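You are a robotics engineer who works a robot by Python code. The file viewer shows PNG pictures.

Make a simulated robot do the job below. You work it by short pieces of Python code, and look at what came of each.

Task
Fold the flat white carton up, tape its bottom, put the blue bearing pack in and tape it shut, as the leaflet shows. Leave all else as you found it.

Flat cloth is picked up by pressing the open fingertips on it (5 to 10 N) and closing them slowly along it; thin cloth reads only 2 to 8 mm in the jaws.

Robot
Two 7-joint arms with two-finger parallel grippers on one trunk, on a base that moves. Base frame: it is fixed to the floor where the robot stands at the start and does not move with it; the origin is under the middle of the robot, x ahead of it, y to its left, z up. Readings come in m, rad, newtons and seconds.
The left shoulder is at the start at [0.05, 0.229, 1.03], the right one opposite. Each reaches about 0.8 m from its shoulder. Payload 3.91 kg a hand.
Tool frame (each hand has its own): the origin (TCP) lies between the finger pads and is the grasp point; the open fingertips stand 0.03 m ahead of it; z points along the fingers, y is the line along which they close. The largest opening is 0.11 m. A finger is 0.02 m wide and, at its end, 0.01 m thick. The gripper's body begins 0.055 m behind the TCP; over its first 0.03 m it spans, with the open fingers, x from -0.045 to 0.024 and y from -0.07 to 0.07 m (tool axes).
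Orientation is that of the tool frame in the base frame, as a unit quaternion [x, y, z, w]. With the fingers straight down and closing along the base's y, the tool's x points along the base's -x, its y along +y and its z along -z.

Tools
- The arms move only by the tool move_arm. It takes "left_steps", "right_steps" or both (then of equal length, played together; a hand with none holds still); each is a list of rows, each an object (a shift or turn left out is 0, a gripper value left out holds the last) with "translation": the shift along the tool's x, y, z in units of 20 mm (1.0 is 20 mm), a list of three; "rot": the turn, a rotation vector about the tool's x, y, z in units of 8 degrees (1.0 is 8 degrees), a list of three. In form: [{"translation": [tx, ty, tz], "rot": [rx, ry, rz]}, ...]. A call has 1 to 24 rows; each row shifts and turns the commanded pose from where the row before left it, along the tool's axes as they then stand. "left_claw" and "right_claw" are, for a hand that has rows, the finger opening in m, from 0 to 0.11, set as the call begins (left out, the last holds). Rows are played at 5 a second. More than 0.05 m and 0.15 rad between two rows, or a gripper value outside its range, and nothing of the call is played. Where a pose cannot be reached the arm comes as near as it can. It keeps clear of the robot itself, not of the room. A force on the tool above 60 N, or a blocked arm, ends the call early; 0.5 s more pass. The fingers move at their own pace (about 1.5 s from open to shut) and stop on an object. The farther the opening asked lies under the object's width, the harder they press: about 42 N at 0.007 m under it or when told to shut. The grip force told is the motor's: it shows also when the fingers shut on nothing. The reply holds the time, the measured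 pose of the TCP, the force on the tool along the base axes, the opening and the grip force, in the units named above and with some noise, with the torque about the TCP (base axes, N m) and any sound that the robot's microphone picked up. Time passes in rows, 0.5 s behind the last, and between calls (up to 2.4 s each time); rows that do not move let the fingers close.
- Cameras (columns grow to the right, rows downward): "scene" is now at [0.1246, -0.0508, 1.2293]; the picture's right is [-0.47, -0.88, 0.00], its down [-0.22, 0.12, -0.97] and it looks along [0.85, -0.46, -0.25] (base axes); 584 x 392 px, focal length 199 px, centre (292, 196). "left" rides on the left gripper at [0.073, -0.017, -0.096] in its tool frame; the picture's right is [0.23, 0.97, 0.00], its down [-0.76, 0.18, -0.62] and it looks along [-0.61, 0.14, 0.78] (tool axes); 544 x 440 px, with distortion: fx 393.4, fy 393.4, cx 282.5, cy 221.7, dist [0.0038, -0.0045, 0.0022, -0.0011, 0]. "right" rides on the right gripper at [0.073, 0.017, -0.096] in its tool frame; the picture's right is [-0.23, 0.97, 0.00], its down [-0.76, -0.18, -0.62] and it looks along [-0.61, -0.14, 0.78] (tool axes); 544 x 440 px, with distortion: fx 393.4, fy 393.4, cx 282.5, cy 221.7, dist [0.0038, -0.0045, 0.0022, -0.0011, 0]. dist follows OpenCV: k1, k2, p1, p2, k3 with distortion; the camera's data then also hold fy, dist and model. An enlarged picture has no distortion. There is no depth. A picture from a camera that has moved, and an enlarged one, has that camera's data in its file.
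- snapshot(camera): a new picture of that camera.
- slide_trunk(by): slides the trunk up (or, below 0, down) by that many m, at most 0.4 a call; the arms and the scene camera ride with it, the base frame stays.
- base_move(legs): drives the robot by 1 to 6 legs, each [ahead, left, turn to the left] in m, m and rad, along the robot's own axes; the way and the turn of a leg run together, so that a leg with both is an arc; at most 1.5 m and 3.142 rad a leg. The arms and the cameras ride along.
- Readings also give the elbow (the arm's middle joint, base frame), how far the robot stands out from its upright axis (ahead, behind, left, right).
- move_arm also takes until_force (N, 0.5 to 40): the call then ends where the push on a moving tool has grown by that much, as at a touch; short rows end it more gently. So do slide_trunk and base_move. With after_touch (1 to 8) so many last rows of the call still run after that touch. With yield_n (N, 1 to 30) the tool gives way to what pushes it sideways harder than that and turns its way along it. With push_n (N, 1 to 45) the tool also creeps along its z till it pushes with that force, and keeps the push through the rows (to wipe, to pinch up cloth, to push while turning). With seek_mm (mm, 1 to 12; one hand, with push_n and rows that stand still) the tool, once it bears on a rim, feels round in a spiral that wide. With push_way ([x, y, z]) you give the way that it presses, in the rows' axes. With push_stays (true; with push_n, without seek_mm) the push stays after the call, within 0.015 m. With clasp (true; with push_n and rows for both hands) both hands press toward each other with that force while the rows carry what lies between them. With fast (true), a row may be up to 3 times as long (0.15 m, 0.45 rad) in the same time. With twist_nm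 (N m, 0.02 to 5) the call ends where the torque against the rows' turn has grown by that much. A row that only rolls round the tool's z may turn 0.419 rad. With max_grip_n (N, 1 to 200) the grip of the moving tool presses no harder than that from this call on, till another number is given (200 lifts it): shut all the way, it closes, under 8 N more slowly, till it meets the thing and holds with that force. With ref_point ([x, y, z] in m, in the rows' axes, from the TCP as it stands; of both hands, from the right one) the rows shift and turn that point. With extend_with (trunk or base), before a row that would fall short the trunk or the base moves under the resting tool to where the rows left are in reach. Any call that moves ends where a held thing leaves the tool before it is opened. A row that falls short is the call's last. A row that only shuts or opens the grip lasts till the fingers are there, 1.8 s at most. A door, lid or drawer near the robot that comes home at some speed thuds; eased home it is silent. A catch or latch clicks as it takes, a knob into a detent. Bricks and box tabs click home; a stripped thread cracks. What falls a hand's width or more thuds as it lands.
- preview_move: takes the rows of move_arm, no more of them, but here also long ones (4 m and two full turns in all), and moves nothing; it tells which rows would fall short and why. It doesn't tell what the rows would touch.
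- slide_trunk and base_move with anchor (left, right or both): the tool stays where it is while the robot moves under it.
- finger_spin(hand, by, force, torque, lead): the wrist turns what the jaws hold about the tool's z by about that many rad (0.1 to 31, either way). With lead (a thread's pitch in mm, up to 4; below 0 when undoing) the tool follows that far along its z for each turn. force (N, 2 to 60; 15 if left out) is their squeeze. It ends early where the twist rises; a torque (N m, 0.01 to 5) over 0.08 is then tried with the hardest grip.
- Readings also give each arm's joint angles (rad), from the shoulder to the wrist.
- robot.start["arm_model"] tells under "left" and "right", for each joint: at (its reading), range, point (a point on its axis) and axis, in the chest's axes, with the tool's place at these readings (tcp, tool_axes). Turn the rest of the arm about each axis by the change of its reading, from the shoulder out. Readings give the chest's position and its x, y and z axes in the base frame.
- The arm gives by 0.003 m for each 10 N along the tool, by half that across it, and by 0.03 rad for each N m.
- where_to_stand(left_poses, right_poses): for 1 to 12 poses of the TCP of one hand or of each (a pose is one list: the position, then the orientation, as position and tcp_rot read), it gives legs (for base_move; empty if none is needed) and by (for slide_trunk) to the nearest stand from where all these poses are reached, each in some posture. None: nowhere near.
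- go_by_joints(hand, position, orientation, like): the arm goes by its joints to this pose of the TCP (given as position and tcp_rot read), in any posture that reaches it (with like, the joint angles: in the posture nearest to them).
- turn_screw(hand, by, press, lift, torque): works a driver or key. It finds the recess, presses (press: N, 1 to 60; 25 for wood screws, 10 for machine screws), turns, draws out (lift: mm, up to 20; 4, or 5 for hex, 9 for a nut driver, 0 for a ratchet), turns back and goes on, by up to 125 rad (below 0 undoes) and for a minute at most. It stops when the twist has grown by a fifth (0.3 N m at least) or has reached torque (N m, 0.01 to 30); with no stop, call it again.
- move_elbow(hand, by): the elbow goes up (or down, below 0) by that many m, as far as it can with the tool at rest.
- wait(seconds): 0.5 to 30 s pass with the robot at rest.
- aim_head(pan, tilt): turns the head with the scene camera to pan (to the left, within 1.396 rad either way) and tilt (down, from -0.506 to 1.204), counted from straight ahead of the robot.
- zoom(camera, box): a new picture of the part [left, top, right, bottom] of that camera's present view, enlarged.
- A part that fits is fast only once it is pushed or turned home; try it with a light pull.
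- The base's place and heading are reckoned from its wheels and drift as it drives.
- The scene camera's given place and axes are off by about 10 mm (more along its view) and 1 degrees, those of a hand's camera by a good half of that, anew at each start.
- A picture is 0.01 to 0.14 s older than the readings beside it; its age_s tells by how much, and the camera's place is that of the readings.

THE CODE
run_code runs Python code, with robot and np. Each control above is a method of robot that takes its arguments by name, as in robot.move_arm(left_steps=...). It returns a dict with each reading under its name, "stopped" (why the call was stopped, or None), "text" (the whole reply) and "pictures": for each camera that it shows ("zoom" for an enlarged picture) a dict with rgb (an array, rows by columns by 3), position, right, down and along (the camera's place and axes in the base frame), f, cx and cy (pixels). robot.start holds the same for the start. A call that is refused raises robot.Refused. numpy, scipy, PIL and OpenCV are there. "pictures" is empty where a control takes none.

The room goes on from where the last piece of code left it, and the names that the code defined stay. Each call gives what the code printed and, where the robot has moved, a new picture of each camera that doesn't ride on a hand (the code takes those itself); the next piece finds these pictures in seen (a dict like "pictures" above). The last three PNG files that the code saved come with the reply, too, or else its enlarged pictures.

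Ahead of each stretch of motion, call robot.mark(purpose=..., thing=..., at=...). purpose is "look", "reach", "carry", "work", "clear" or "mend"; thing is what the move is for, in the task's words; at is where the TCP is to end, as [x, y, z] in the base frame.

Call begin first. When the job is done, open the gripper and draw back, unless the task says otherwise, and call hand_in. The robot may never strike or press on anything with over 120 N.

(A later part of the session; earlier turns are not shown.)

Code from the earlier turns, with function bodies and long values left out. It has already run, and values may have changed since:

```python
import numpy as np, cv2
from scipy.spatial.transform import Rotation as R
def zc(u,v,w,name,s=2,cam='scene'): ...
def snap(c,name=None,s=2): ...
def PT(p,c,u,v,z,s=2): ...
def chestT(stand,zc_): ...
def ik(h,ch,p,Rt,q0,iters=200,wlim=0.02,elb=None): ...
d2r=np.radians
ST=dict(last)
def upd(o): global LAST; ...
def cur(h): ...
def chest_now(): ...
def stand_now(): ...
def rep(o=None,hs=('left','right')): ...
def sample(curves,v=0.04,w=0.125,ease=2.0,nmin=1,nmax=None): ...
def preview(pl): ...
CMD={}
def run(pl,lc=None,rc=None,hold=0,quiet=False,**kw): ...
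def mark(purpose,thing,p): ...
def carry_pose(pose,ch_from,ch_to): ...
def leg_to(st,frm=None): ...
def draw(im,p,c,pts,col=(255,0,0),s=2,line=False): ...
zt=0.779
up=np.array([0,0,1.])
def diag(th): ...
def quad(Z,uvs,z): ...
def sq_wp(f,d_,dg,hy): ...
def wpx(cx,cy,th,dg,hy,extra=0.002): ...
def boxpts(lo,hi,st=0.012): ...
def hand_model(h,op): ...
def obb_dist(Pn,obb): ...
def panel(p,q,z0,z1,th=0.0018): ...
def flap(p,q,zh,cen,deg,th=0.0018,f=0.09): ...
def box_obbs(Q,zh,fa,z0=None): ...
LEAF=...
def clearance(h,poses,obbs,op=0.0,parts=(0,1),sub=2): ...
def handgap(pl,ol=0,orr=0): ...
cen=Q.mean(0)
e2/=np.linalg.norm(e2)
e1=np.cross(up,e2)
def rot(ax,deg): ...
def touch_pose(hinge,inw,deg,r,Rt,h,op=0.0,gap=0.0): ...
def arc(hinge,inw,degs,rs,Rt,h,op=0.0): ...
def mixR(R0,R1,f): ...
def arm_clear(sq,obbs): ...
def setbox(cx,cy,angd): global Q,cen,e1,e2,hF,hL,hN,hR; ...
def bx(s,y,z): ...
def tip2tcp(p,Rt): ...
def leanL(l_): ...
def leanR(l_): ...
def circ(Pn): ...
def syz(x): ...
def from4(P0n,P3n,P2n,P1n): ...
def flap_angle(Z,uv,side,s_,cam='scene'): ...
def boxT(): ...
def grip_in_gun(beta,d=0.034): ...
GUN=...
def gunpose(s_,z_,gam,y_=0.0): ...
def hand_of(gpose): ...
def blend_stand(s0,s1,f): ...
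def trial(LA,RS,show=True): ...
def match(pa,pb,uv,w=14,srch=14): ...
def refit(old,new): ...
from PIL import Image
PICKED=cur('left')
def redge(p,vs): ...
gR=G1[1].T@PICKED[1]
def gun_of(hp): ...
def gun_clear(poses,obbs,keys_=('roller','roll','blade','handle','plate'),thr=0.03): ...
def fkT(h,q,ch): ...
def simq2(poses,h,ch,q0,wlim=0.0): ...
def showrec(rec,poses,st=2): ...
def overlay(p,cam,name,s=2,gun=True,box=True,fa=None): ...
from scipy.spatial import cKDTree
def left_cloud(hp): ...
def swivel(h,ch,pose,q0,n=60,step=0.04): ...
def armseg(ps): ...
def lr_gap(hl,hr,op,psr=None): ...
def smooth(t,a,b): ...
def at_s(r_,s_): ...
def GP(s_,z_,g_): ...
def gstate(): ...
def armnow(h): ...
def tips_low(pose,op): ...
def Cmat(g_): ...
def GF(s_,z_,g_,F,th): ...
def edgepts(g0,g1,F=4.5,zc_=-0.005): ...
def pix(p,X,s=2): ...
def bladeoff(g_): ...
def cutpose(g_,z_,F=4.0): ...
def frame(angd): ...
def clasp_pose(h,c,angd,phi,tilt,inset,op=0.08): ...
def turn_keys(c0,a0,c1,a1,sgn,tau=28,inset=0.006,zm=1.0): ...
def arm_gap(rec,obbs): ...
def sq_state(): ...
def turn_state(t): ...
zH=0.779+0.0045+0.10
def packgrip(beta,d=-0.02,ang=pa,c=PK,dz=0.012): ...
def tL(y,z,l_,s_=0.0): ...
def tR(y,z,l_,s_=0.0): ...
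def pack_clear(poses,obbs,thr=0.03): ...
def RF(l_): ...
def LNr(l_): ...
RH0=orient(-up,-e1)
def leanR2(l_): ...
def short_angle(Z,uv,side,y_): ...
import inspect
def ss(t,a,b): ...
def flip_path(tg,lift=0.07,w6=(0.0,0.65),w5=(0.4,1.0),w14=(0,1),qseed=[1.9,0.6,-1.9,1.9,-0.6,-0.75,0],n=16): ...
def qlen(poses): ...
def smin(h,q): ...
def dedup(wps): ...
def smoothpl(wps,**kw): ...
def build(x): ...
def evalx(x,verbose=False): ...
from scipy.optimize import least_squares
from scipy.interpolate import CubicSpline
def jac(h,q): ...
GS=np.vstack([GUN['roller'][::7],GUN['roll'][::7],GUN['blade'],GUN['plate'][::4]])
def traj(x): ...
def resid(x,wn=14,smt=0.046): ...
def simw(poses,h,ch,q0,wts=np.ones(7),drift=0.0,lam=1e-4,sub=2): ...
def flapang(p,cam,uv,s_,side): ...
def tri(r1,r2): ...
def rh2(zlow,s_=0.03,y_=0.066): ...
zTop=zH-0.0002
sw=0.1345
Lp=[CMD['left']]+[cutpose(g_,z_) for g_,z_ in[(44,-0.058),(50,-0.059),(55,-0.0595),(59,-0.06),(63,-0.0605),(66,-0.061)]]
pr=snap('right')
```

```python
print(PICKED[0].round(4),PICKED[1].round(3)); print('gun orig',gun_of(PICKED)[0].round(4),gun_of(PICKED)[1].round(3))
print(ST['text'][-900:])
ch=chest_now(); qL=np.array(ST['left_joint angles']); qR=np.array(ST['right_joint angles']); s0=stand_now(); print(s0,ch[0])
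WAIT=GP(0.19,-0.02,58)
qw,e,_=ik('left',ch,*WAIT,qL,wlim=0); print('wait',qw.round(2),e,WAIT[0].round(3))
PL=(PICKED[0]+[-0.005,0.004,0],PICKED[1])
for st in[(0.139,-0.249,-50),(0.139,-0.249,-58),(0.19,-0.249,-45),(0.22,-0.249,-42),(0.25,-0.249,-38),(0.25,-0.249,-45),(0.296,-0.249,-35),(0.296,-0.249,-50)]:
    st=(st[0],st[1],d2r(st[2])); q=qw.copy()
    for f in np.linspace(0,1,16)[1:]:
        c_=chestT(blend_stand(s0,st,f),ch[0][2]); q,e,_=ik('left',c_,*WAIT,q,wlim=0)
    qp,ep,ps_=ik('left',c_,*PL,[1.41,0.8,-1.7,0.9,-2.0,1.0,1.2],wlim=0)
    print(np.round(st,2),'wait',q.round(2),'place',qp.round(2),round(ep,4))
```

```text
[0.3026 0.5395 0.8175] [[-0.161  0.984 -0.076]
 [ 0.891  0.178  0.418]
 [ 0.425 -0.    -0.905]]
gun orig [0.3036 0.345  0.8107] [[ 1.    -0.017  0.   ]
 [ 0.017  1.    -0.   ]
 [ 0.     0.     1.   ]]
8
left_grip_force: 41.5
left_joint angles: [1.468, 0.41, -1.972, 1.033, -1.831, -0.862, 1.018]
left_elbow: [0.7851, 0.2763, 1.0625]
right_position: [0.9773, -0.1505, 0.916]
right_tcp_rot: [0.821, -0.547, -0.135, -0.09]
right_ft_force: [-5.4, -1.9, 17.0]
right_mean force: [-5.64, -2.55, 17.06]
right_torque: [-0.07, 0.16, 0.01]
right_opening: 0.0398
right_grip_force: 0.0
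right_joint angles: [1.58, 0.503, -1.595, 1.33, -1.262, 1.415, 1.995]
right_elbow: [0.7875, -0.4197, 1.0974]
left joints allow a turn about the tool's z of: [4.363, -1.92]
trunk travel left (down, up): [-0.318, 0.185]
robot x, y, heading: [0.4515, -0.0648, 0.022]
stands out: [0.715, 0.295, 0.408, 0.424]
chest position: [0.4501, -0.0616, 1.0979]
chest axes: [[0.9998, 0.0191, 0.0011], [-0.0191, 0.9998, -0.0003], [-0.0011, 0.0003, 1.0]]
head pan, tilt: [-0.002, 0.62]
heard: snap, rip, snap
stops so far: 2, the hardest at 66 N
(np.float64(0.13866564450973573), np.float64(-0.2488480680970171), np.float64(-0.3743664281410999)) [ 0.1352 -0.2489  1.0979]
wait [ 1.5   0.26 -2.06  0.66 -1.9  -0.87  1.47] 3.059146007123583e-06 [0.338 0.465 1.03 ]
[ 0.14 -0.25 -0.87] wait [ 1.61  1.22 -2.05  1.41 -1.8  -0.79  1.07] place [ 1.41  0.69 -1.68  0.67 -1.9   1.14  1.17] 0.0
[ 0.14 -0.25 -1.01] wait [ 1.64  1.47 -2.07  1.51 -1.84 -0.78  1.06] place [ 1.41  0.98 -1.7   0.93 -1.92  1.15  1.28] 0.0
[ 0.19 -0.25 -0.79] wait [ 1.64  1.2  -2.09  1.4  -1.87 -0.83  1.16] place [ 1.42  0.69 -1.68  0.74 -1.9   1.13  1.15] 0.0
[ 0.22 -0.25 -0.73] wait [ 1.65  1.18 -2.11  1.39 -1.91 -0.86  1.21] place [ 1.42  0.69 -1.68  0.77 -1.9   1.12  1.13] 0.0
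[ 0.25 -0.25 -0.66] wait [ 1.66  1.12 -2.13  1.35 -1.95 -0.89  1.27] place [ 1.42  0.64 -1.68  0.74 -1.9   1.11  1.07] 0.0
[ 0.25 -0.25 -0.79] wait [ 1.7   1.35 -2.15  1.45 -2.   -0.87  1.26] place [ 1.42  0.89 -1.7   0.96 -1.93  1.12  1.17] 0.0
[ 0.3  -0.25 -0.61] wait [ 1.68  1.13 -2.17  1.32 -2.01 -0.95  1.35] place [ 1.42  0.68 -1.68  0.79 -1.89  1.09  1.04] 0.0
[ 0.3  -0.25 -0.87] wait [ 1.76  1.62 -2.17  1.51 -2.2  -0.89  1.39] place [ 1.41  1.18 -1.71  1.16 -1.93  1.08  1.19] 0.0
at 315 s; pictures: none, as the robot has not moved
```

```python
BOX={'box':(np.array([cen[0],cen[1]+0.0015,(zt+zH+0.002)/2]),np.column_stack([e2,e1,up]),np.array([0.0925,0.1335,(zH+0.002-zt)/2]))}
STG=(0.25,-0.248,d2r(-41.5)); cG=chestT(STG,ch[0][2])
def opt_path(h,c_,qa,qb,TG,obbs,dmin=0.03,zmin=0.80,NK=5,NS=16,smt=0.04,wn=14,nfev=40,x0=None):
    tk=np.linspace(0,1,NK+1); tsamp=np.linspace(0,1,NS+1)
    traj=lambda x: CubicSpline(tk,np.vstack([qa,x.reshape(NK,7)]),bc_type='natural')(tsamp)
    def resid(x):
        qs=traj(x); out=[]; prev=None
        for i,q in enumerate(qs):
            J,t,Rq=jac(h,q); U,S,Vt=np.linalg.svd(J); n=Vt[-1]; P_=(c_[0]+c_[1]@t,c_[1]@Rq)
            g,Rg=gun_of(P_); Pn=g+GS@Rg.T; d=min(obb_dist(Pn,o_).min() for o_ in obbs.values())
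            out+=[150*max(0,smt-S[-1]),100*max(0,dmin-d),100*max(0,zmin-Pn[:,2].min()),5*max(0,0.5-q[3])]
            if prev is not None:
                if n@prev[1]<0: n=-n
                dq=q-prev[0]; nm=(n+prev[1]); nm/=np.linalg.norm(nm)
                out+=list(dq*[1.6,1.6,1.6,1.2,0.8,0.8,0.8])+list((P_[0]-prev[2][0])/0.04*0.25)+list(R.from_matrix(prev[2][1].T@P_[1]).as_rotvec()/0.125*0.25)+[wn*abs(nm@dq)]
            prev=(q,n,P_)
        out+=list((P_[0]-TG[0])*100)+list(R.from_matrix(P_[1].T@TG[1]).as_rotvec()*30)
        return np.array(out)
    x0=np.array([qa+(qb-qa)*t for t in tk[1:]]).ravel() if x0 is None else x0
    s_=least_squares(resid,x0,max_nfev=nfev); qs=traj(s_.x); PP=[fkT(h,q,c_) for q in qs]
    print('cost',round(s_.cost,2),'len',qlen(PP)[-1].round(1))
    for q,p_ in list(zip(qs,PP))[::2]: print('  ',q.round(2),round(smin(h,q),3),p_[0].round(2),gun_of(p_)[0].round(3))
    return qs,PP
WAIT=GP(0.185,-0.03,60)
q,e,_=ik('left',ch,*WAIT,qL,wlim=0)
for f in np.linspace(0,1,16)[1:]:
    c_=chestT(blend_stand(s0,STG,f),ch[0][2]); q,e,_=ik('left',c_,*WAIT,q,wlim=0)
HOV=(PL[0]+[0,0.004,0.045],PL[1]); qp,ep,_=ik('left',cG,*HOV,[1.41,0.8,-1.7,0.9,-2.0,1.0,1.2],wlim=0)
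qs_,PP=opt_path('left',cG,q,qp,HOV,BOX,dmin=0.028,zmin=0.815)
print(gun_clear(PP,{**BOX,'table':LEAF['table']},thr=0.04),clearance('left',PP,{**BOX,**LEAF},0.022))
```

```text
cost 0.92 len 16.9
   [ 1.65  1.25 -2.13  1.44 -1.96 -0.9   1.19] 0.098 [0.34 0.45 1.02] [0.345 0.359 0.853]
   [ 1.79  1.28 -2.21  1.42 -2.2  -0.68  1.33] 0.084 [0.33 0.47 1.02] [0.3   0.382 0.846]
   [ 1.91  1.22 -2.27  1.42 -2.35 -0.39  1.39] 0.059 [0.35 0.5  1.  ] [0.281 0.407 0.84 ]
   [ 1.97  1.09 -2.32  1.43 -2.38 -0.04  1.38] 0.04 [0.38 0.51 0.99] [0.284 0.419 0.842]
   [ 1.99  0.98 -2.35  1.41 -2.33  0.27  1.44] 0.045 [0.38 0.53 0.97] [0.291 0.408 0.846]
   [ 1.98  0.89 -2.37  1.36 -2.19  0.5   1.5 ] 0.059 [0.37 0.54 0.95] [0.302 0.387 0.845]
   [ 1.94  0.81 -2.38  1.27 -1.96  0.65  1.46] 0.068 [0.35 0.54 0.92] [0.309 0.37  0.844]
   [ 1.87  0.75 -2.36  1.11 -1.72  0.81  1.32] 0.074 [0.33 0.55 0.89] [0.307 0.361 0.847]
   [ 1.76  0.71 -2.3   0.9  -1.48  0.98  1.14] 0.068 [0.3  0.55 0.86] [0.298 0.353 0.856]
{('roller', 'box'): (0.032, 16), ('roller', 'table'): (0.035, 5), ('blade', 'box'): (0.037, 0), ('plate', 'table'): (0.037, 12)} {}
at 315 s; pictures: none, as the robot has not moved
```

```python
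g0=gun_of(CMD['left']); print((syz(g0[0])+[0,0,zH-zTop]).round(4))
Lw=[CMD['left'],GP(0.165,-0.058,65),GP(0.178,-0.048,62.5),WAIT]
r0=CMD['right']; RR=(np.array([0.45,0.08,1.04]),rot(e1,4)@RH0)
Rw=[r0,(r0[0]+up*0.035+e2*0.005,r0[1]),(np.array([0.44,0.17,1.0]),mixR(r0[1],RR[1],0.5)),RR]
Rp=sample({'right':smoothpl(Rw,sig=0.5)},v=0.03,w=0.1)['right']; Rp=[Rp[0]]*3+Rp; n=len(Rp)
Lp=sample({'left':smoothpl(Lw,sig=0.3)},v=0.008,w=0.03,ease=1.0)['left']; print(len(Lp),n)
Lp=Lp+[Lp[-1]]*(n-len(Lp)) if len(Lp)<n else Lp; Rp=Rp+[Rp[-1]]*(len(Lp)-len(Rp))
print([(syz(gun_of(p)[0])+[0,0,zH-zTop])[[0,2]].round(3).tolist() for p in Lp])
rec=simq2(Rp,'right',ch,qR,0); print(rec[-1][0].round(2),rec[-1][2][3].round(2))
for f in(0,0.5,1):
    c_=chestT(blend_stand(s0,STG,f),ch[0][2]); P_=carry_pose(RR,chestT(s0,ch[0][2]),c_); print(P_[0].round(3),clearance('right',[P_,P_],{**LEAF,**BOX},0.04))
pl={'left':Lp,'right':Rp}; preview(pl)
mark('clear','carton',RR[0])
o=run(pl,hold=0); gstate()
z1=zc(300,230,200,'b.png'); z2=zc(280,195,70,'a.png')
```

```text
[ 0.1434 -0.001  -0.059 ]
10 13
[[0.143, -0.059], [0.147, -0.059], [0.155, -0.058], [0.162, -0.057], [0.168, -0.054], [0.173, -0.051], [0.177, -0.046], [0.181, -0.04], [0.184, -0.033], [0.185, -0.03], [0.185, -0.03], [0.185, -0.03], [0.185, -0.03]]
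[ 1.9   0.79 -1.56  1.84 -1.22  1.69  2.28] [ 0.64 -0.16  1.17]
[0.45 0.08 1.04] {}
[0.558 0.021 1.04 ] {}
[ 0.655 -0.046  1.04 ] {}
preview: every row is in reach
t 318.0 stopped: None
left [0.3405 0.4543 1.0246] z [0.905 0.267 0.332] y [-0.003 -0.776  0.63 ] F [ 0.3 -0.1 -3.4] M [ 0.21  0.04 -0.01] open 0.0218 41.7
   q [1.494, 0.288, -2.039, 0.724, -1.895, -0.873, 1.375] elbow [-0.011  0.188  1.066]
right [0.4514 0.0799 1.0403] z [-0.07  -0.003 -0.998] y [-0.    -1.     0.003] F [0.3 0.3 0.1] M [ 0.   -0.02  0.01] open 0.0398 0.1
   q [1.888, 0.785, -1.548, 1.834, -1.23, 1.703, 2.279] elbow [ 0.643 -0.155  1.171]
   | left joints allow a turn about the tool's z of: [4.538, -1.571]
   | right joints allow a turn about the tool's z of: [0.698, -5.236]
   | stops so far: 2, the hardest at 66 N
   left off target [2.3 0.2 1.7] mm [ 0.2 -0.2  0.1] deg
   right off target [ 1.4 -0.1  0.3] mm [-0.2  0.   0.2] deg
roller s,y,z [ 0.1858  0.002  -0.0287] gam 60.2 F s,y,z [-0.1  0.3  0.8] open 0.0218 | right [-0.0937  0.1065  0.1568] [0.3 0.3 0.1]
at 318 s; pictures: scene, b.png, a.png
```

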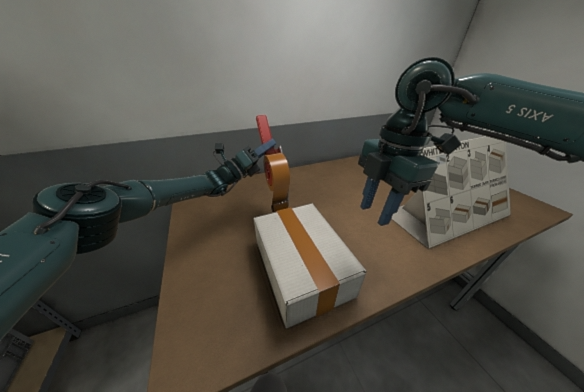

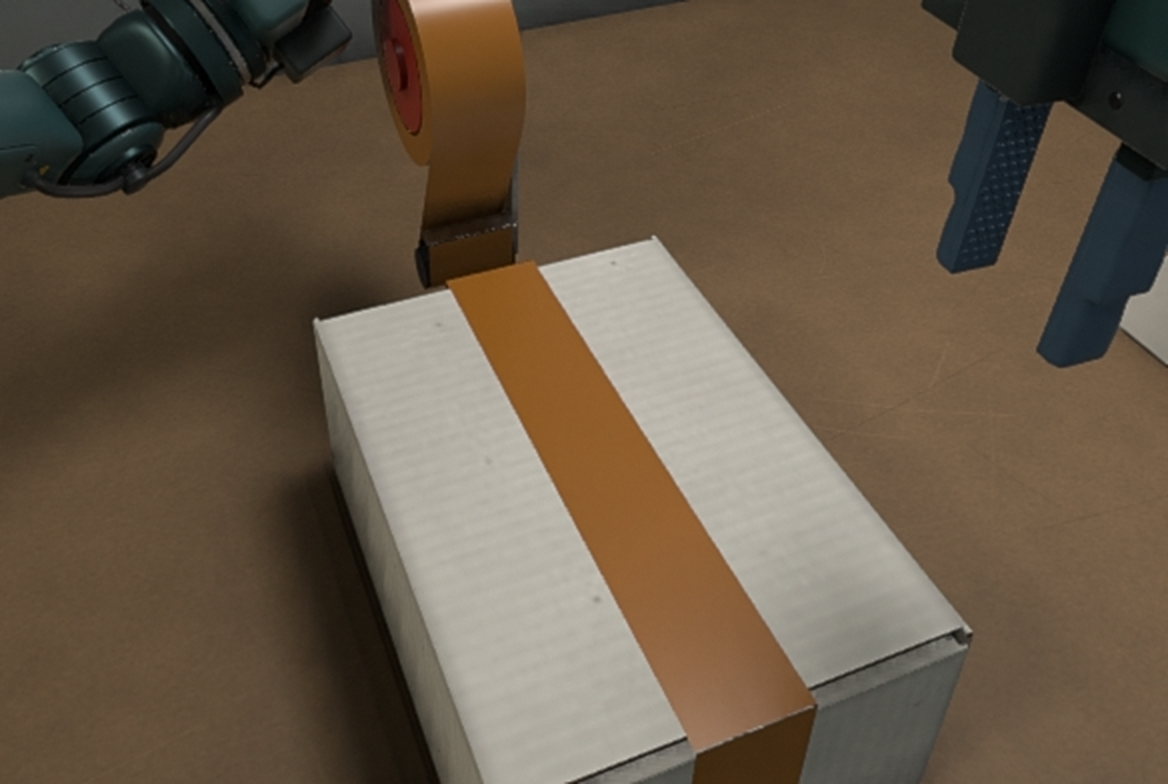

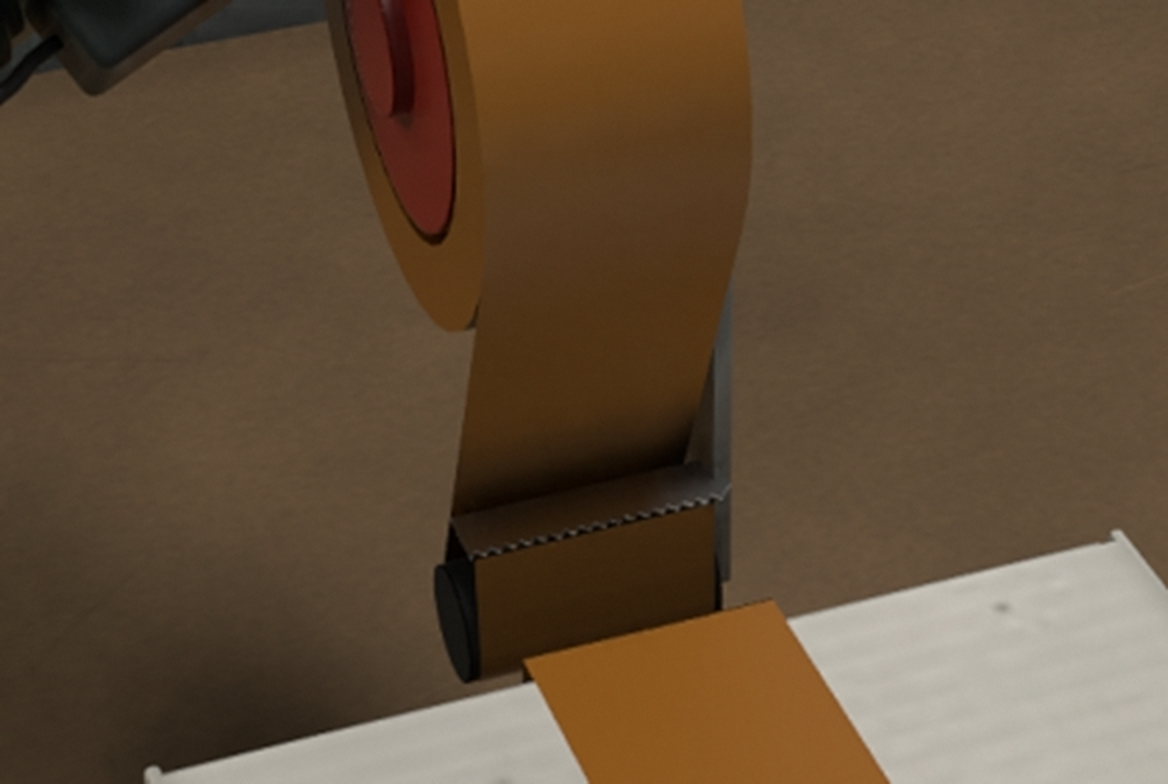

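```python
ps=snap('scene'); im=cv2.resize(ps['rgb'],None,fx=2,fy=2,interpolation=cv2.INTER_CUBIC).copy()
draw(im,ps,'scene',[np.array(x) for x in[(0,0.75,zt),(0,0.1,zt)]],(255,0,0),line=True); draw(im,ps,'scene',[np.array(x) for x in[(0.1,0,zt),(1.4,0,zt)]],(255,0,0),line=True); draw(im,ps,'scene',[np.array(x) for x in[(0,0.75,zt),(1.0,0.75,zt)]],(255,0,0),line=True)
Image.fromarray(im).save('a.png')
def hedge(p,u0,u1,vs):
    g=p['rgb'].astype(float); g=g[...,0]-g[...,2]; g=cv2.GaussianBlur(g,(1,5),0); out=[]
    for v in vs:
        d=np.gradient(g[v,u0:u1]); i=int(np.argmax(d[1:-1]))+1; den=d[i-1]-2*d[i]+d[i+1]; out.append((u0+i+(0.5*(d[i-1]-d[i+1])/den if den else 0),v))
    return out
print('left edge',[PT(ps,'scene',u,v,zt,1).round(3).tolist() for u,v in hedge(ps,140,185,[240,260,290,320,350,380])])
zL=zc(445,225,140,'b.png')
print(leg_to(STG))
```

```text
left edge [[-0.01, 0.423, 0.779], [-0.01, 0.341, 0.779], [-0.009, 0.244, 0.779], [-0.008, 0.169, 0.779], [-0.008, 0.11, 0.779], [-0.008, 0.061, 0.779]]
[0.059154969537727115, -0.09499489122704718, -0.3499452114365469]
at 318 s; pictures: a.png, b.png
```

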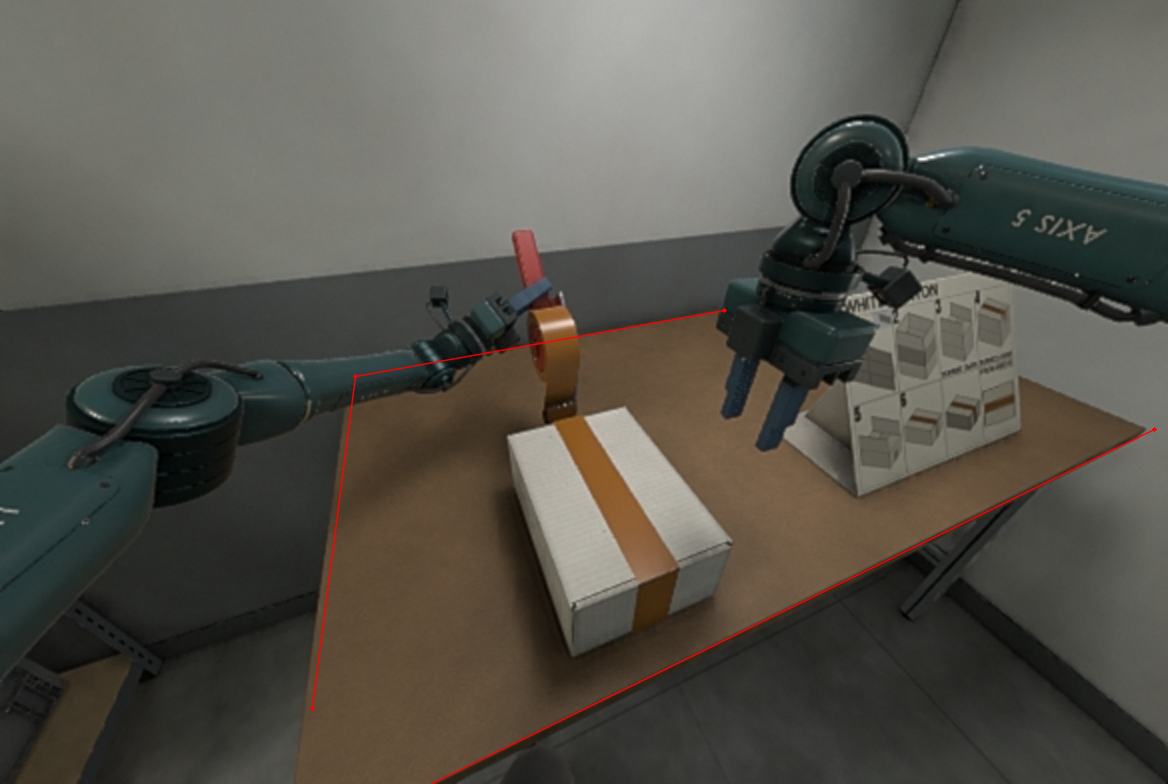

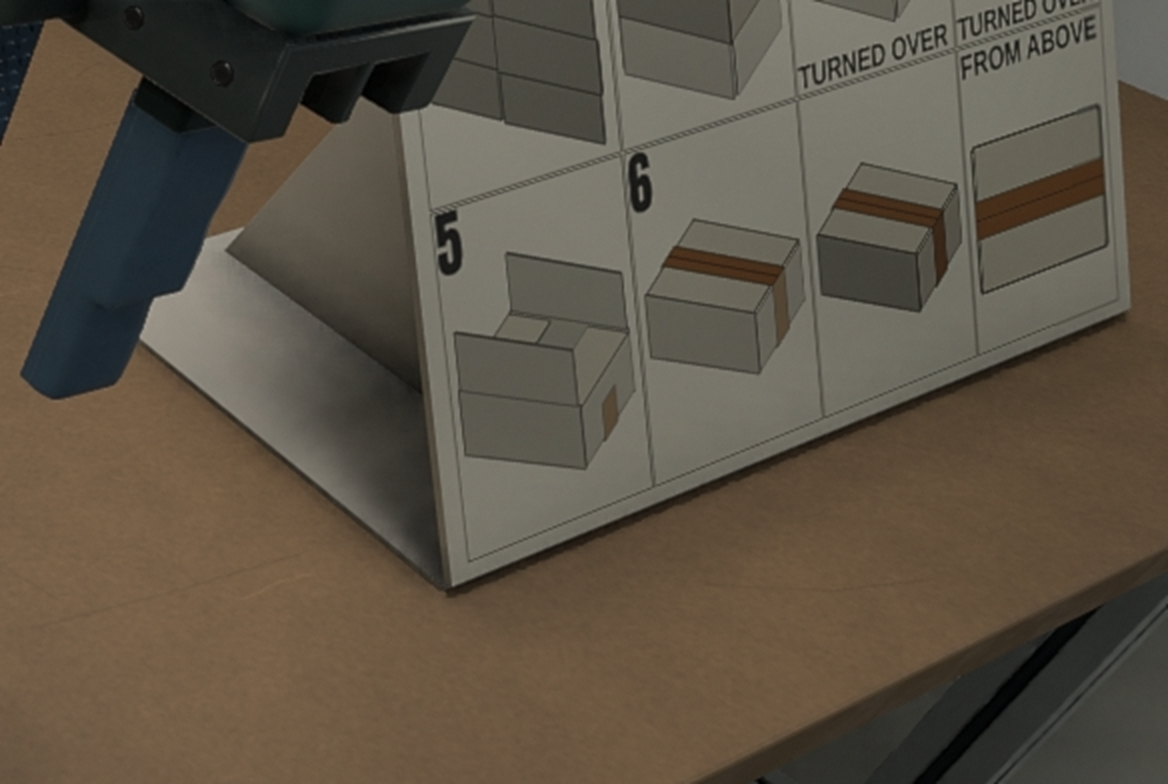

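```python
print('leaflet corner',PT(zL,'scene',447,594,zt).round(4),PT(zL,'scene',1130,315,zt).round(4))
BOXREF=[PT(ps,'scene',u,v,zH+0.001) for u,v in[(508,435),(626,407),(732,543),(572,606)]]; print(np.round(BOXREF,4))
mark('carry','tape gun',cur('left')[0])
o=upd(robot.base_move(legs=[[float(x) for x in leg_to(STG)]],anchor='left')); rep(o); print(stand_now(),chest_now()[0]); gstate()
ps=snap('scene'); overlay(ps,'scene','a.png')
```

```text
leaflet corner [0.7336 0.0879 0.779 ] [1.1584 0.0881 0.779 ]
[[0.2539 0.3061 0.8845]
 [0.4399 0.3037 0.8845]
 [0.4362 0.0463 0.8845]
 [0.2544 0.0473 0.8845]]
t 321.5 stopped: None
left [0.3373 0.454  1.0245] z [0.904 0.273 0.33 ] y [ 0.006 -0.779  0.627] F [ 0.1  0.5 -4.2] M [0.24 0.06 0.01] open 0.0218 42.4
   q [1.623, 1.241, -2.1, 1.428, -1.97, -0.897, 1.189] elbow [-0.029  0.217  1.095]
right [ 0.6576 -0.0457  1.0383] z [-0.072  0.021 -0.997] y [-0.337 -0.941  0.005] F [-0.  -0.5 -1.3] M [ 0.03 -0.    0.01] open 0.0398 0.0
   q [1.883, 0.785, -1.552, 1.836, -1.232, 1.698, 2.278] elbow [ 0.754 -0.329  1.171]
   | stops so far: 2, the hardest at 66 N
(np.float64(0.24841249830797577), np.float64(-0.2484901834958789), np.float64(-0.7223664281411)) [ 0.2479 -0.2495  1.1008]
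roller s,y,z [ 0.1864 -0.0011 -0.0292] gam 60.5 F s,y,z [ 0.5  0.1 -0. ] open 0.0218 | right [-0.2188  0.313   0.1548] [-0.5 -0.  -1.3]
at 321 s; pictures: scene, a.png
```

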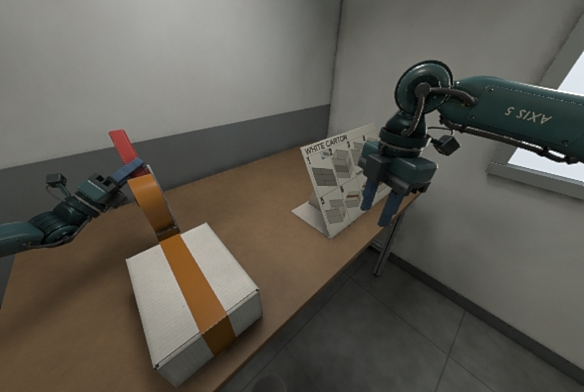

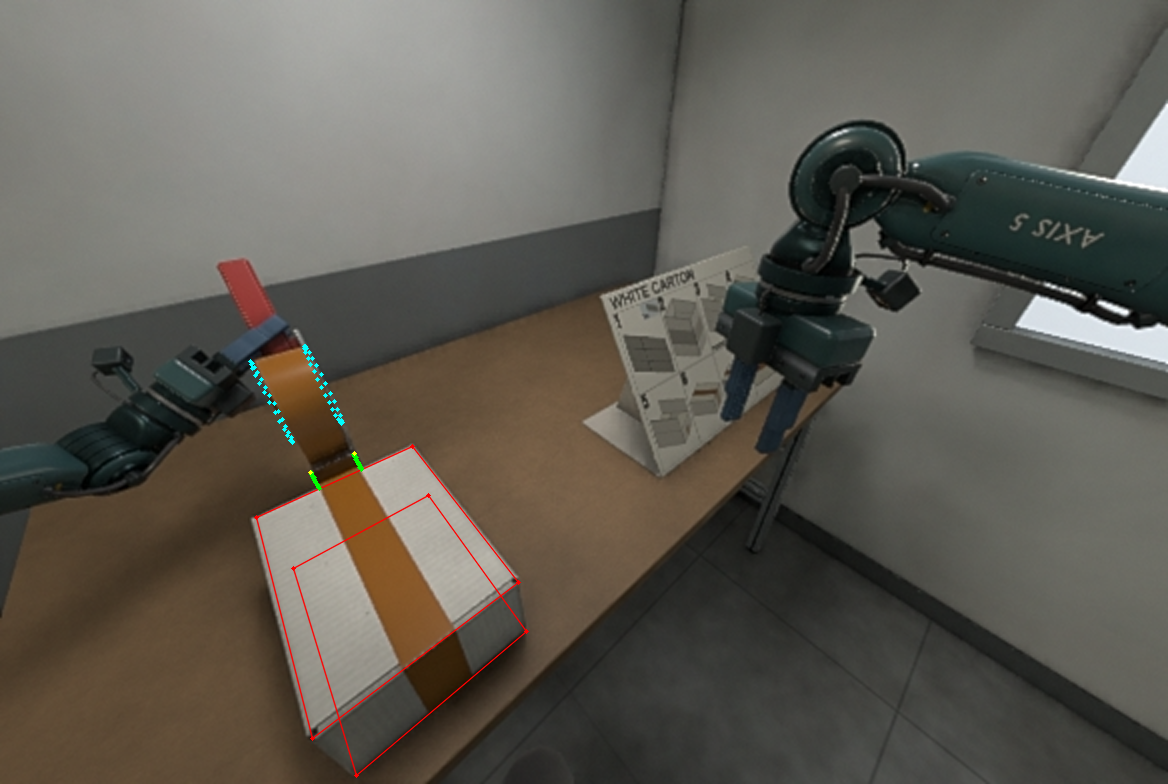

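```python
ch=chest_now(); qL=np.array(ST['left_joint angles'])
Rpl=rot(up,0.3)@gR
PL=(np.array([0.3026-0.007,0.5395+0.001,0.8162]),Rpl); print(gun_of(PL)[0].round(4),Rpl[:,2].round(3))
HOV=(PL[0]+[0,0.005,0.035],PL[1]); qp,ep,_=ik('left',ch,*HOV,[1.7,0.7,-2.2,0.9,-1.6,1.0,1.15],wlim=0)
qs_,PP=opt_path('left',ch,qL,qp,HOV,BOX,dmin=0.03,zmin=0.815,smt=0.043)
L1=cur('left'); dP=L1[0]-PP[0][0]; dR=L1[1]@PP[0][1].T
PP2=[(p+dP*(1-i/16),mixR(dR,np.eye(3),i/16)@Rt) for i,(p,Rt) in enumerate(PP[:-1])]+[HOV]
wps=PP2+[(PL[0]+[0,0,0.004],PL[1])]
P_=sample({'left':smoothpl(wps,sig=0.5)},v=0.025,w=0.12,ease=1.8)['left']+[PL]; print(len(P_))
for wts,dr in[(np.ones(7),0),([2,2,2,2,1,1,1],0),([1,1,1,1,2,2,2],0),(np.ones(7),0.02),(np.ones(7),-0.02),(np.ones(7),0.05),(np.ones(7),-0.05)]:
    qq,e=simw(P_,'left',ch,qL,wts,dr); print('   ',wts if dr==0 else dr,'end',qq[-1].round(2),'maxdq',np.abs(np.diff(qq,axis=0)).max().round(2),'err',round(e,4))
rec=simq2(P_,'left',ch,qL,0.004); showrec(rec,P_)
print(gun_clear(P_,BOX,thr=0.05),[round(float((gun_of(p)[0]+GS@gun_of(p)[1].T)[:,2].min()-zt),3) for p in P_],clearance('left',P_,{**BOX,**LEAF},0.022),arm_gap(rec,BOX))
preview({'left':P_})
```

```text
[0.2942 0.346  0.8094] [-0.071  0.419 -0.905]
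cost 0.92 len 15.6
   [ 1.62  1.24 -2.1   1.43 -1.97 -0.9   1.19] 0.098 [0.34 0.45 1.02] [0.343 0.36  0.854]
   [ 1.76  1.26 -2.2   1.38 -2.19 -0.69  1.43] 0.084 [0.33 0.48 1.01] [0.298 0.374 0.849]
   [ 1.9   1.23 -2.31  1.38 -2.36 -0.42  1.59] 0.063 [0.33 0.5  0.99] [0.274 0.386 0.844]
   [ 2.02  1.11 -2.43  1.4  -2.41 -0.11  1.67] 0.046 [0.34 0.52 0.97] [0.275 0.39  0.841]
   [ 2.07  0.94 -2.55  1.4  -2.3   0.19  1.75] 0.043 [0.35 0.53 0.95] [0.294 0.381 0.843]
   [ 2.08  0.79 -2.63  1.36 -2.08  0.42  1.76] 0.049 [0.35 0.54 0.93] [0.314 0.366 0.844]
   [ 2.05  0.72 -2.65  1.29 -1.81  0.55  1.62] 0.057 [0.34 0.54 0.91] [0.316 0.355 0.846]
   [ 1.95  0.69 -2.6   1.12 -1.55  0.69  1.39] 0.067 [0.32 0.54 0.89] [0.308 0.355 0.845]
   [ 1.79  0.65 -2.5   0.89 -1.31  0.88  1.11] 0.064 [0.3  0.55 0.85] [0.294 0.351 0.844]
22
    [1. 1. 1. 1. 1. 1. 1.] end [ 1.71  0.65 -2.45  0.87 -1.37  0.84  1.15] maxdq 0.16 err 0.0009
    [2, 2, 2, 2, 1, 1, 1] end [ 1.72  0.64 -2.49  0.87 -1.33  0.83  1.15] maxdq 0.19 err 0.0181
    [1, 1, 1, 1, 2, 2, 2] end [ 1.66  0.69 -2.29  0.87 -1.5   0.9   1.16] maxdq 0.16 err 0.0
    0.02 end [ 1.69  0.67 -2.38  0.87 -1.42  0.87  1.16] maxdq 0.15 err 0.0055
    -0.02 end [ 1.72  0.64 -2.5   0.87 -1.32  0.82  1.15] maxdq 0.16 err 0.0003
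    0.05 end [ 1.65  0.7  -2.28  0.87 -1.51  0.91  1.16] maxdq 0.19 err 0.0199
    -0.05 end [ 1.74  0.62 -2.55  0.87 -1.27  0.8   1.14] maxdq 0.16 err 0.0
   [ 1.59  1.25 -2.05  1.43 -1.98 -0.88  1.18] 0.0 elb [-0.03  0.22  1.09] tcp [0.34 0.45 1.02] roller [0.34 0.36 0.85]
   [ 1.6   1.27 -2.01  1.41 -2.13 -0.75  1.33] 0.0 elb [-0.04  0.21  1.1 ] tcp [0.33 0.47 1.02] roller [0.32 0.37 0.85]
   [ 1.7   1.28 -2.06  1.38 -2.37 -0.53  1.55] 0.0 elb [-0.04  0.21  1.1 ] tcp [0.32 0.49 1.  ] roller [0.29 0.38 0.85]
   [ 1.85  1.23 -2.2   1.39 -2.52 -0.3   1.7 ] 0.0 elb [-0.03  0.22  1.12] tcp [0.33 0.51 0.98] roller [0.27 0.39 0.84]
   [ 2.01  1.11 -2.41  1.41 -2.47 -0.07  1.73] 0.0 elb [-0.    0.23  1.15] tcp [0.35 0.52 0.97] roller [0.28 0.39 0.84]
   [ 2.02  1.   -2.44  1.4  -2.23  0.2   1.6 ] 0.0 elb [0.03 0.23 1.16] tcp [0.35 0.53 0.95] roller [0.29 0.38 0.84]
   [ 1.89  0.97 -2.24  1.37 -2.16  0.51  1.54] 0.0 elb [0.04 0.24 1.15] tcp [0.35 0.54 0.94] roller [0.31 0.37 0.84]
   [ 1.8   0.92 -2.12  1.3  -2.06  0.76  1.49] 0.0 elb [0.06 0.24 1.14] tcp [0.34 0.54 0.92] roller [0.32 0.36 0.85]
   [ 1.7   0.85 -2.03  1.12 -1.89  0.94  1.33] 0.0 elb [0.09 0.25 1.12] tcp [0.32 0.54 0.89] roller [0.31 0.35 0.85]
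   [ 1.58  0.78 -1.95  0.91 -1.76  1.05  1.15] 0.0 elb [0.11 0.25 1.1 ] tcp [0.3  0.54 0.85] roller [0.29 0.35 0.84]
   [ 1.51  0.76 -1.89  0.88 -1.79  1.05  1.15] 0.0 elb [0.11 0.25 1.08] tcp [0.3  0.54 0.82] roller [0.29 0.35 0.81]
   [ 1.49  0.76 -1.87  0.87 -1.8   1.05  1.15] 0.0 elb [0.11 0.25 1.08] tcp [0.3  0.54 0.82] roller [0.29 0.35 0.81]
{('roller', 'box'): (0.025, 21), ('blade', 'box'): (0.038, 0), ('plate', 'box'): (0.037, 21)} [0.063, 0.063, 0.058, 0.054, 0.05, 0.045, 0.042, 0.039, 0.037, 0.036, 0.036, 0.036, 0.036, 0.037, 0.038, 0.038, 0.037, 0.036, 0.028, 0.011, 0.005, 0.001] {'table': (0.006, 21.0)} {'box': 0.109}
preview: every row is in reach
at 321 s; pictures: scene
```

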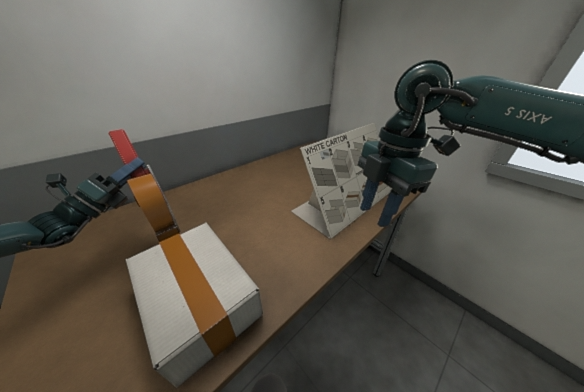

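```python
src=inspect.getsource(opt_path).replace("5*max(0,0.5-q[3])]","5*max(0,0.5-q[3]),8*max(0,-2.33-q[2]),8*max(0,-2.6-q[4])]")
exec(src)
qs_,PP=opt_path('left',ch,qL,qp,HOV,BOX,dmin=0.03,zmin=0.818,smt=0.043)
dP=L1[0]-PP[0][0]; dR=L1[1]@PP[0][1].T
PP2=[(p+dP*(1-i/16),mixR(dR,np.eye(3),i/16)@Rt) for i,(p,Rt) in enumerate(PP[:-1])]+[HOV]
wps=PP2+[(PL[0]+[0,0,0.004],PL[1])]
P_=sample({'left':smoothpl(wps,sig=0.5)},v=0.025,w=0.125,ease=1.8)['left']+[PL]; print(len(P_))
for wts,dr in[(np.ones(7),0),([2,2,2,2,1,1,1],0),([1,1,1,1,2,2,2],0),(np.ones(7),0.02),(np.ones(7),-0.02),(np.ones(7),0.05),(np.ones(7),-0.05)]:
    qq,e=simw(P_,'left',ch,qL,wts,dr); print('   ',wts if dr==0 else dr,'end',qq[-1].round(2),'maxdq',np.abs(np.diff(qq,axis=0)).max().round(2),'err',round(e,4),'q3min',qq[:,2].min().round(2))
rec=simq2(P_,'left',ch,qL,0.0); showrec(rec,P_)
print(gun_clear(P_,BOX,thr=0.05),[round(float((gun_of(p)[0]+GS@gun_of(p)[1].T)[:,2].min()-zt),3) for p in P_],clearance('left',P_,{**BOX,**LEAF},0.022),arm_gap(rec,BOX))
preview({'left':P_})
```

```text
cost 1.01 len 16.8
   [ 1.62  1.24 -2.1   1.43 -1.97 -0.9   1.19] 0.098 [0.34 0.45 1.02] [0.343 0.36  0.854]
   [ 1.78  1.28 -2.19  1.4  -2.24 -0.71  1.39] 0.087 [0.33 0.47 1.02] [0.294 0.376 0.849]
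   [ 1.89  1.21 -2.27  1.4  -2.4  -0.42  1.47] 0.064 [0.35 0.49 1.  ] [0.28  0.397 0.843]
   [ 1.96  1.06 -2.31  1.42 -2.42 -0.03  1.47] 0.043 [0.39 0.51 0.99] [0.295 0.408 0.845]
   [ 1.96  0.93 -2.32  1.4  -2.36  0.31  1.55] 0.049 [0.4  0.52 0.97] [0.315 0.393 0.847]
   [ 1.94  0.84 -2.32  1.35 -2.2   0.55  1.63] 0.064 [0.39 0.53 0.95] [0.335 0.37  0.847]
   [ 1.92  0.78 -2.34  1.26 -1.97  0.69  1.56] 0.072 [0.37 0.53 0.93] [0.34  0.357 0.851]
   [ 1.84  0.74 -2.32  1.1  -1.72  0.82  1.37] 0.074 [0.34 0.54 0.89] [0.324 0.354 0.85 ]
   [ 1.72  0.71 -2.27  0.88 -1.5   0.97  1.13] 0.067 [0.3  0.55 0.85] [0.294 0.351 0.846]
23
    [1. 1. 1. 1. 1. 1. 1.] end [ 1.64  0.7  -2.25  0.87 -1.53  0.92  1.16] maxdq 0.16 err 0.0 q3min -2.3
    [2, 2, 2, 2, 1, 1, 1] end [ 1.7   0.66 -2.42  0.87 -1.39  0.85  1.16] maxdq 0.16 err 0.0 q3min -2.45
    [1, 1, 1, 1, 2, 2, 2] end [ 1.56  0.74 -2.04  0.87 -1.69  0.99  1.16] maxdq 0.19 err 0.0 q3min -2.41
    0.02 end [ 1.63  0.71 -2.21  0.87 -1.57  0.93  1.17] maxdq 0.15 err 0.0 q3min -2.34
    -0.02 end [ 1.66  0.69 -2.3   0.87 -1.49  0.9   1.16] maxdq 0.17 err 0.0 q3min -2.33
    0.05 end [ 1.61  0.72 -2.15  0.87 -1.6   0.95  1.16] maxdq 0.14 err 0.0 q3min -2.44
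    -0.05 end [ 1.68  0.67 -2.38  0.87 -1.43  0.87  1.16] maxdq 0.19 err 0.0 q3min -2.4
   [ 1.62  1.24 -2.1   1.43 -1.96 -0.89  1.18] 0.0 elb [-0.03  0.22  1.1 ] tcp [0.34 0.45 1.02] roller [0.34 0.36 0.85]
   [ 1.71  1.27 -2.15  1.42 -2.12 -0.78  1.29] 0.0 elb [-0.04  0.21  1.1 ] tcp [0.33 0.46 1.02] roller [0.31 0.37 0.85]
   [ 1.84  1.26 -2.23  1.41 -2.33 -0.56  1.43] 0.0 elb [-0.04  0.21  1.12] tcp [0.33 0.48 1.01] roller [0.28 0.39 0.85]
   [ 1.92  1.17 -2.28  1.41 -2.4  -0.29  1.45] 0.0 elb [-0.01  0.22  1.13] tcp [0.36 0.5  1.  ] roller [0.29 0.4  0.84]
   [ 1.95  1.05 -2.29  1.42 -2.4   0.01  1.45] 0.0 elb [0.02 0.23 1.15] tcp [0.39 0.51 0.98] roller [0.3  0.41 0.84]
   [ 1.93  0.95 -2.27  1.41 -2.35  0.31  1.5 ] 0.0 elb [0.05 0.24 1.16] tcp [0.4  0.52 0.97] roller [0.31 0.39 0.85]
   [ 1.91  0.88 -2.27  1.37 -2.25  0.52  1.58] 0.0 elb [0.07 0.24 1.16] tcp [0.39 0.53 0.95] roller [0.33 0.38 0.85]
   [ 1.9   0.81 -2.29  1.29 -2.04  0.68  1.57] 0.0 elb [0.09 0.24 1.16] tcp [0.38 0.53 0.93] roller [0.34 0.36 0.85]
   [ 1.85  0.75 -2.29  1.13 -1.78  0.81  1.4 ] 0.0 elb [0.11 0.25 1.15] tcp [0.35 0.54 0.9 ] roller [0.33 0.35 0.85]
   [ 1.76  0.73 -2.27  0.97 -1.59  0.92  1.22] 0.0 elb [0.12 0.25 1.13] tcp [0.31 0.55 0.87] roller [0.3  0.35 0.85]
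   [ 1.67  0.71 -2.26  0.88 -1.53  0.93  1.16] 0.0 elb [0.13 0.25 1.11] tcp [0.3  0.54 0.83] roller [0.29 0.35 0.82]
   [ 1.64  0.7  -2.26  0.87 -1.53  0.91  1.16] 0.0 elb [0.13 0.25 1.11] tcp [0.3  0.54 0.82] roller [0.29 0.35 0.81]
   [ 1.64  0.7  -2.26  0.87 -1.53  0.91  1.16] 0.0 elb [0.13 0.25 1.11] tcp [0.3  0.54 0.82] roller [0.29 0.35 0.81]
{('roller', 'box'): (0.025, 22), ('blade', 'box'): (0.038, 0), ('plate', 'box'): (0.037, 22)} [0.063, 0.063, 0.058, 0.052, 0.046, 0.042, 0.04, 0.039, 0.039, 0.04, 0.04, 0.039, 0.039, 0.04, 0.042, 0.043, 0.042, 0.04, 0.038, 0.028, 0.012, 0.005, 0.001] {'table': (0.006, 22.0)} {'box': 0.109}
preview: every row is in reach
at 321 s; pictures: scene
```

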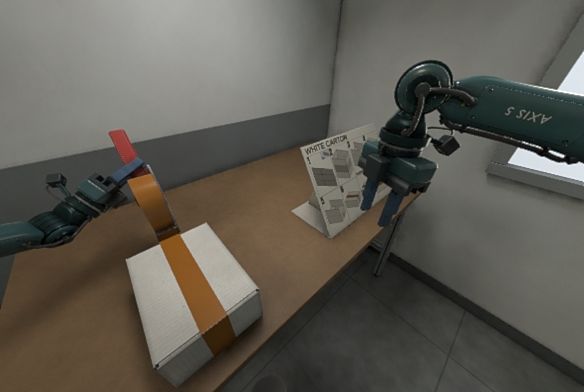

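```python
mark('carry','tape gun',PL[0])
o=run({'left':P_},hold=2); print('gun',gun_of(cur('left'))[0].round(4))
z1=zc(150,235,170,'a.png'); overlay(z1,'scene','a.png',box=False); pl_=snap('left','b.png')
```

```text
t 326.3 stopped: None
left [0.2975 0.541  0.8157] z [-0.072  0.415 -0.907] y [ 0.986  0.164 -0.003] F [ 0.1 -0.3 -3.5] M [ 0.21  0.1  -0.01] open 0.0218 42.0
   q [1.587, 0.733, -2.086, 0.869, -1.648, 0.981, 1.154] elbow [0.123 0.251 1.09 ]
   | left_mean force: [-0.04, 0.08, -3.29]
   | right_mean force: [-0.13, 0.06, 0.68]
   | left joints allow a turn about the tool's z of: [4.014, -1.745]
   | stops so far: 2, the hardest at 66 N
   left off target [ 1.9  0.5 -0.5] mm [-0.2  0.1 -0.1] deg
gun [0.2957 0.3464 0.8097]
at 326 s; pictures: scene, a.png, b.png
```

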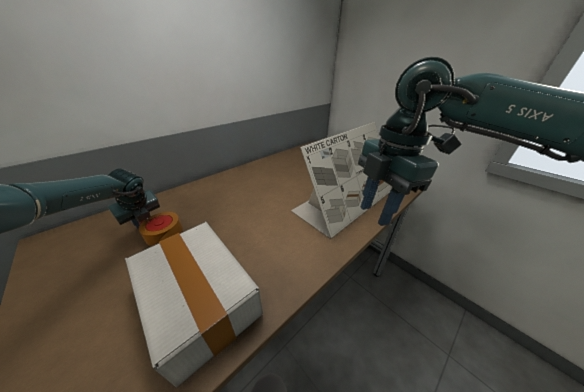

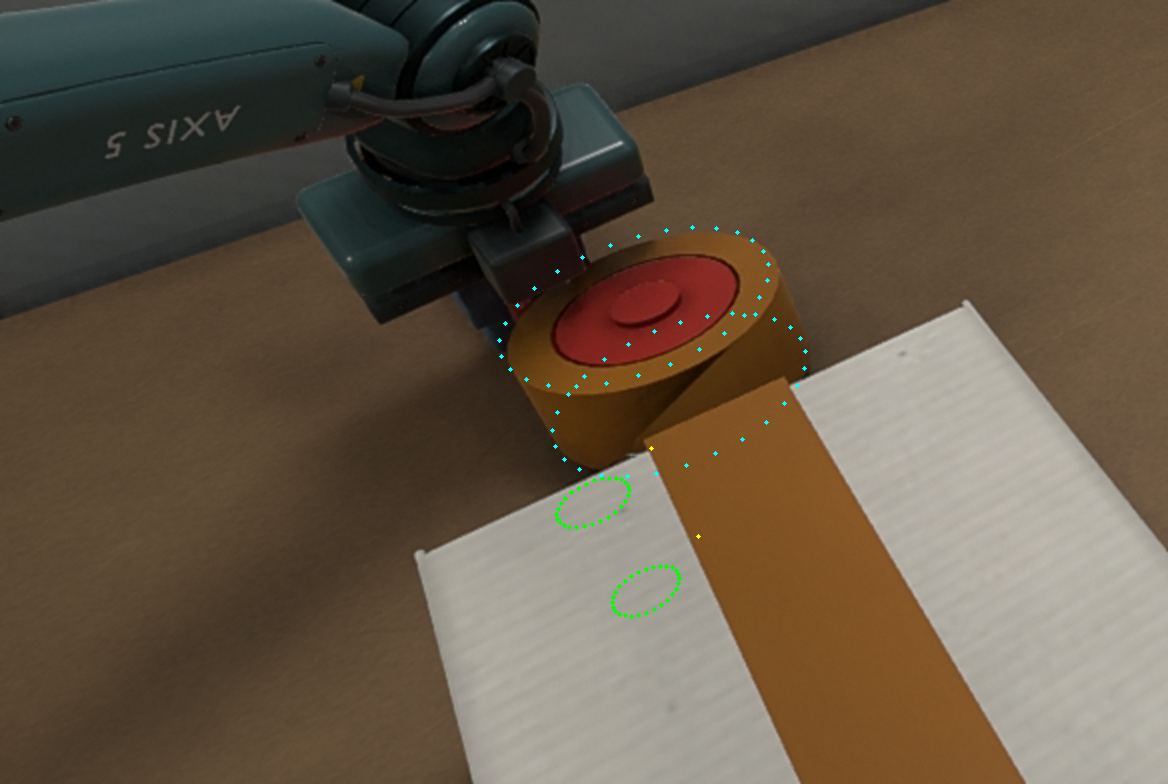

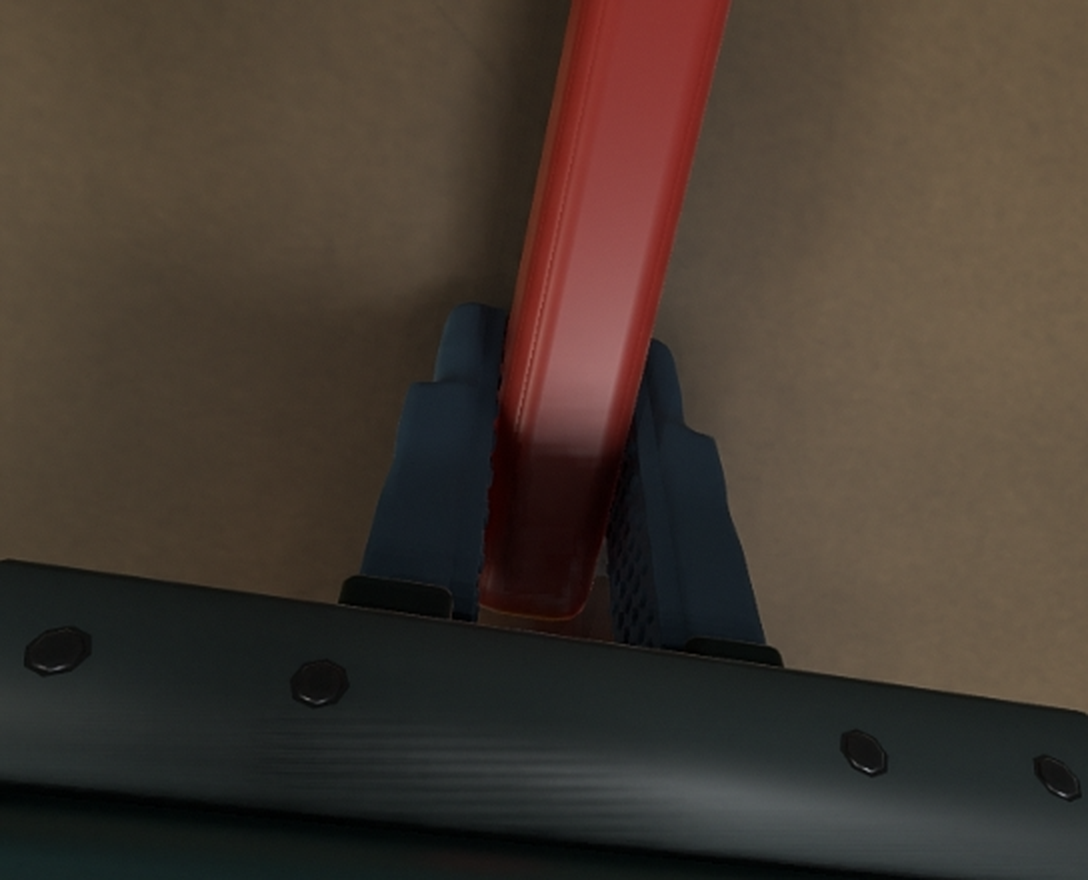

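```python
c0=CMD['left']; dn=[c0,(c0[0]-up*0.002,c0[1])]
mark('carry','tape gun',dn[-1][0])
o=run({'left':dn},hold=2)
Fz=ST['left_mean force'][2]; print('Fz',Fz)
if Fz>-3.0:
    c1=CMD['left']; zt_=c1[1][:,2]
    END=(np.array([0.30,0.40,1.08]),c1[1])
    wps=[c1,(c1[0]-zt_*0.02+up*0.02,c1[1]),(c1[0]-zt_*0.06+up*0.04,c1[1]),END]
    Lp=sample({'left':smoothpl(wps,sig=0.5)},v=0.035,w=0.1)['left']; Lp=[Lp[0]]*3+Lp
    g0,Rg0=gun_of(cur('left')); T=cKDTree(g0+np.vstack([GUN['roll'],GUN['plate']])@Rg0.T); hm=np.vstack(hand_model('left',0.05))
    print('gap to roll',[round(float(T.query(p+hm@Rt.T)[0].min()),3) for p,Rt in Lp[3:9]])
    mark('clear','tape gun',END[0])
    o=run({'left':Lp},lc=0.05)
    pl_=snap('left','a.png'); ps=snap('scene','b.png')
```

```text
t 327.0 stopped: None
left [0.2973 0.5416 0.8153] z [-0.066  0.413 -0.908] y [0.986 0.165 0.003] F [ 0.3 -0.8 -0.1] M [0.2  0.13 0.  ] open 0.0218 42.1
   q [1.581, 0.731, -2.082, 0.86, -1.641, 0.979, 1.145] elbow [0.121 0.25  1.089]
   | left_mean force: [-0.69, -0.04, -0.45]
   | right_mean force: [0.39, -0.16, -0.56]
   | left joints allow a turn about the tool's z of: [4.014, -1.745]
   | stops so far: 2, the hardest at 66 N
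   left off target [1.7 1.1 1.1] mm [-0.4 -0.3 -0.1] deg
Fz -0.45
gap to roll [0.008, 0.011, 0.017, 0.023, 0.045, 0.075]
t 331.6 stopped: None
left [0.2978 0.3994 1.079 ] z [-0.067  0.417 -0.906] y [0.987 0.163 0.002] F [-0.5 -0.4  0.4] M [ 0.01 -0.   -0.03] open 0.0495 0.1
   q [2.229, 0.956, -2.002, 1.578, -1.641, 1.627, 1.408] elbow [0.03  0.22  1.208]
   | left joints allow a turn about the tool's z of: [4.363, -1.571]
   | stops so far: 2, the hardest at 66 N
   left off target [-2.2 -0.6 -1. ] mm [-0.1 -0.1 -0.2] deg
at 332 s; pictures: scene, a.png, b.png
```

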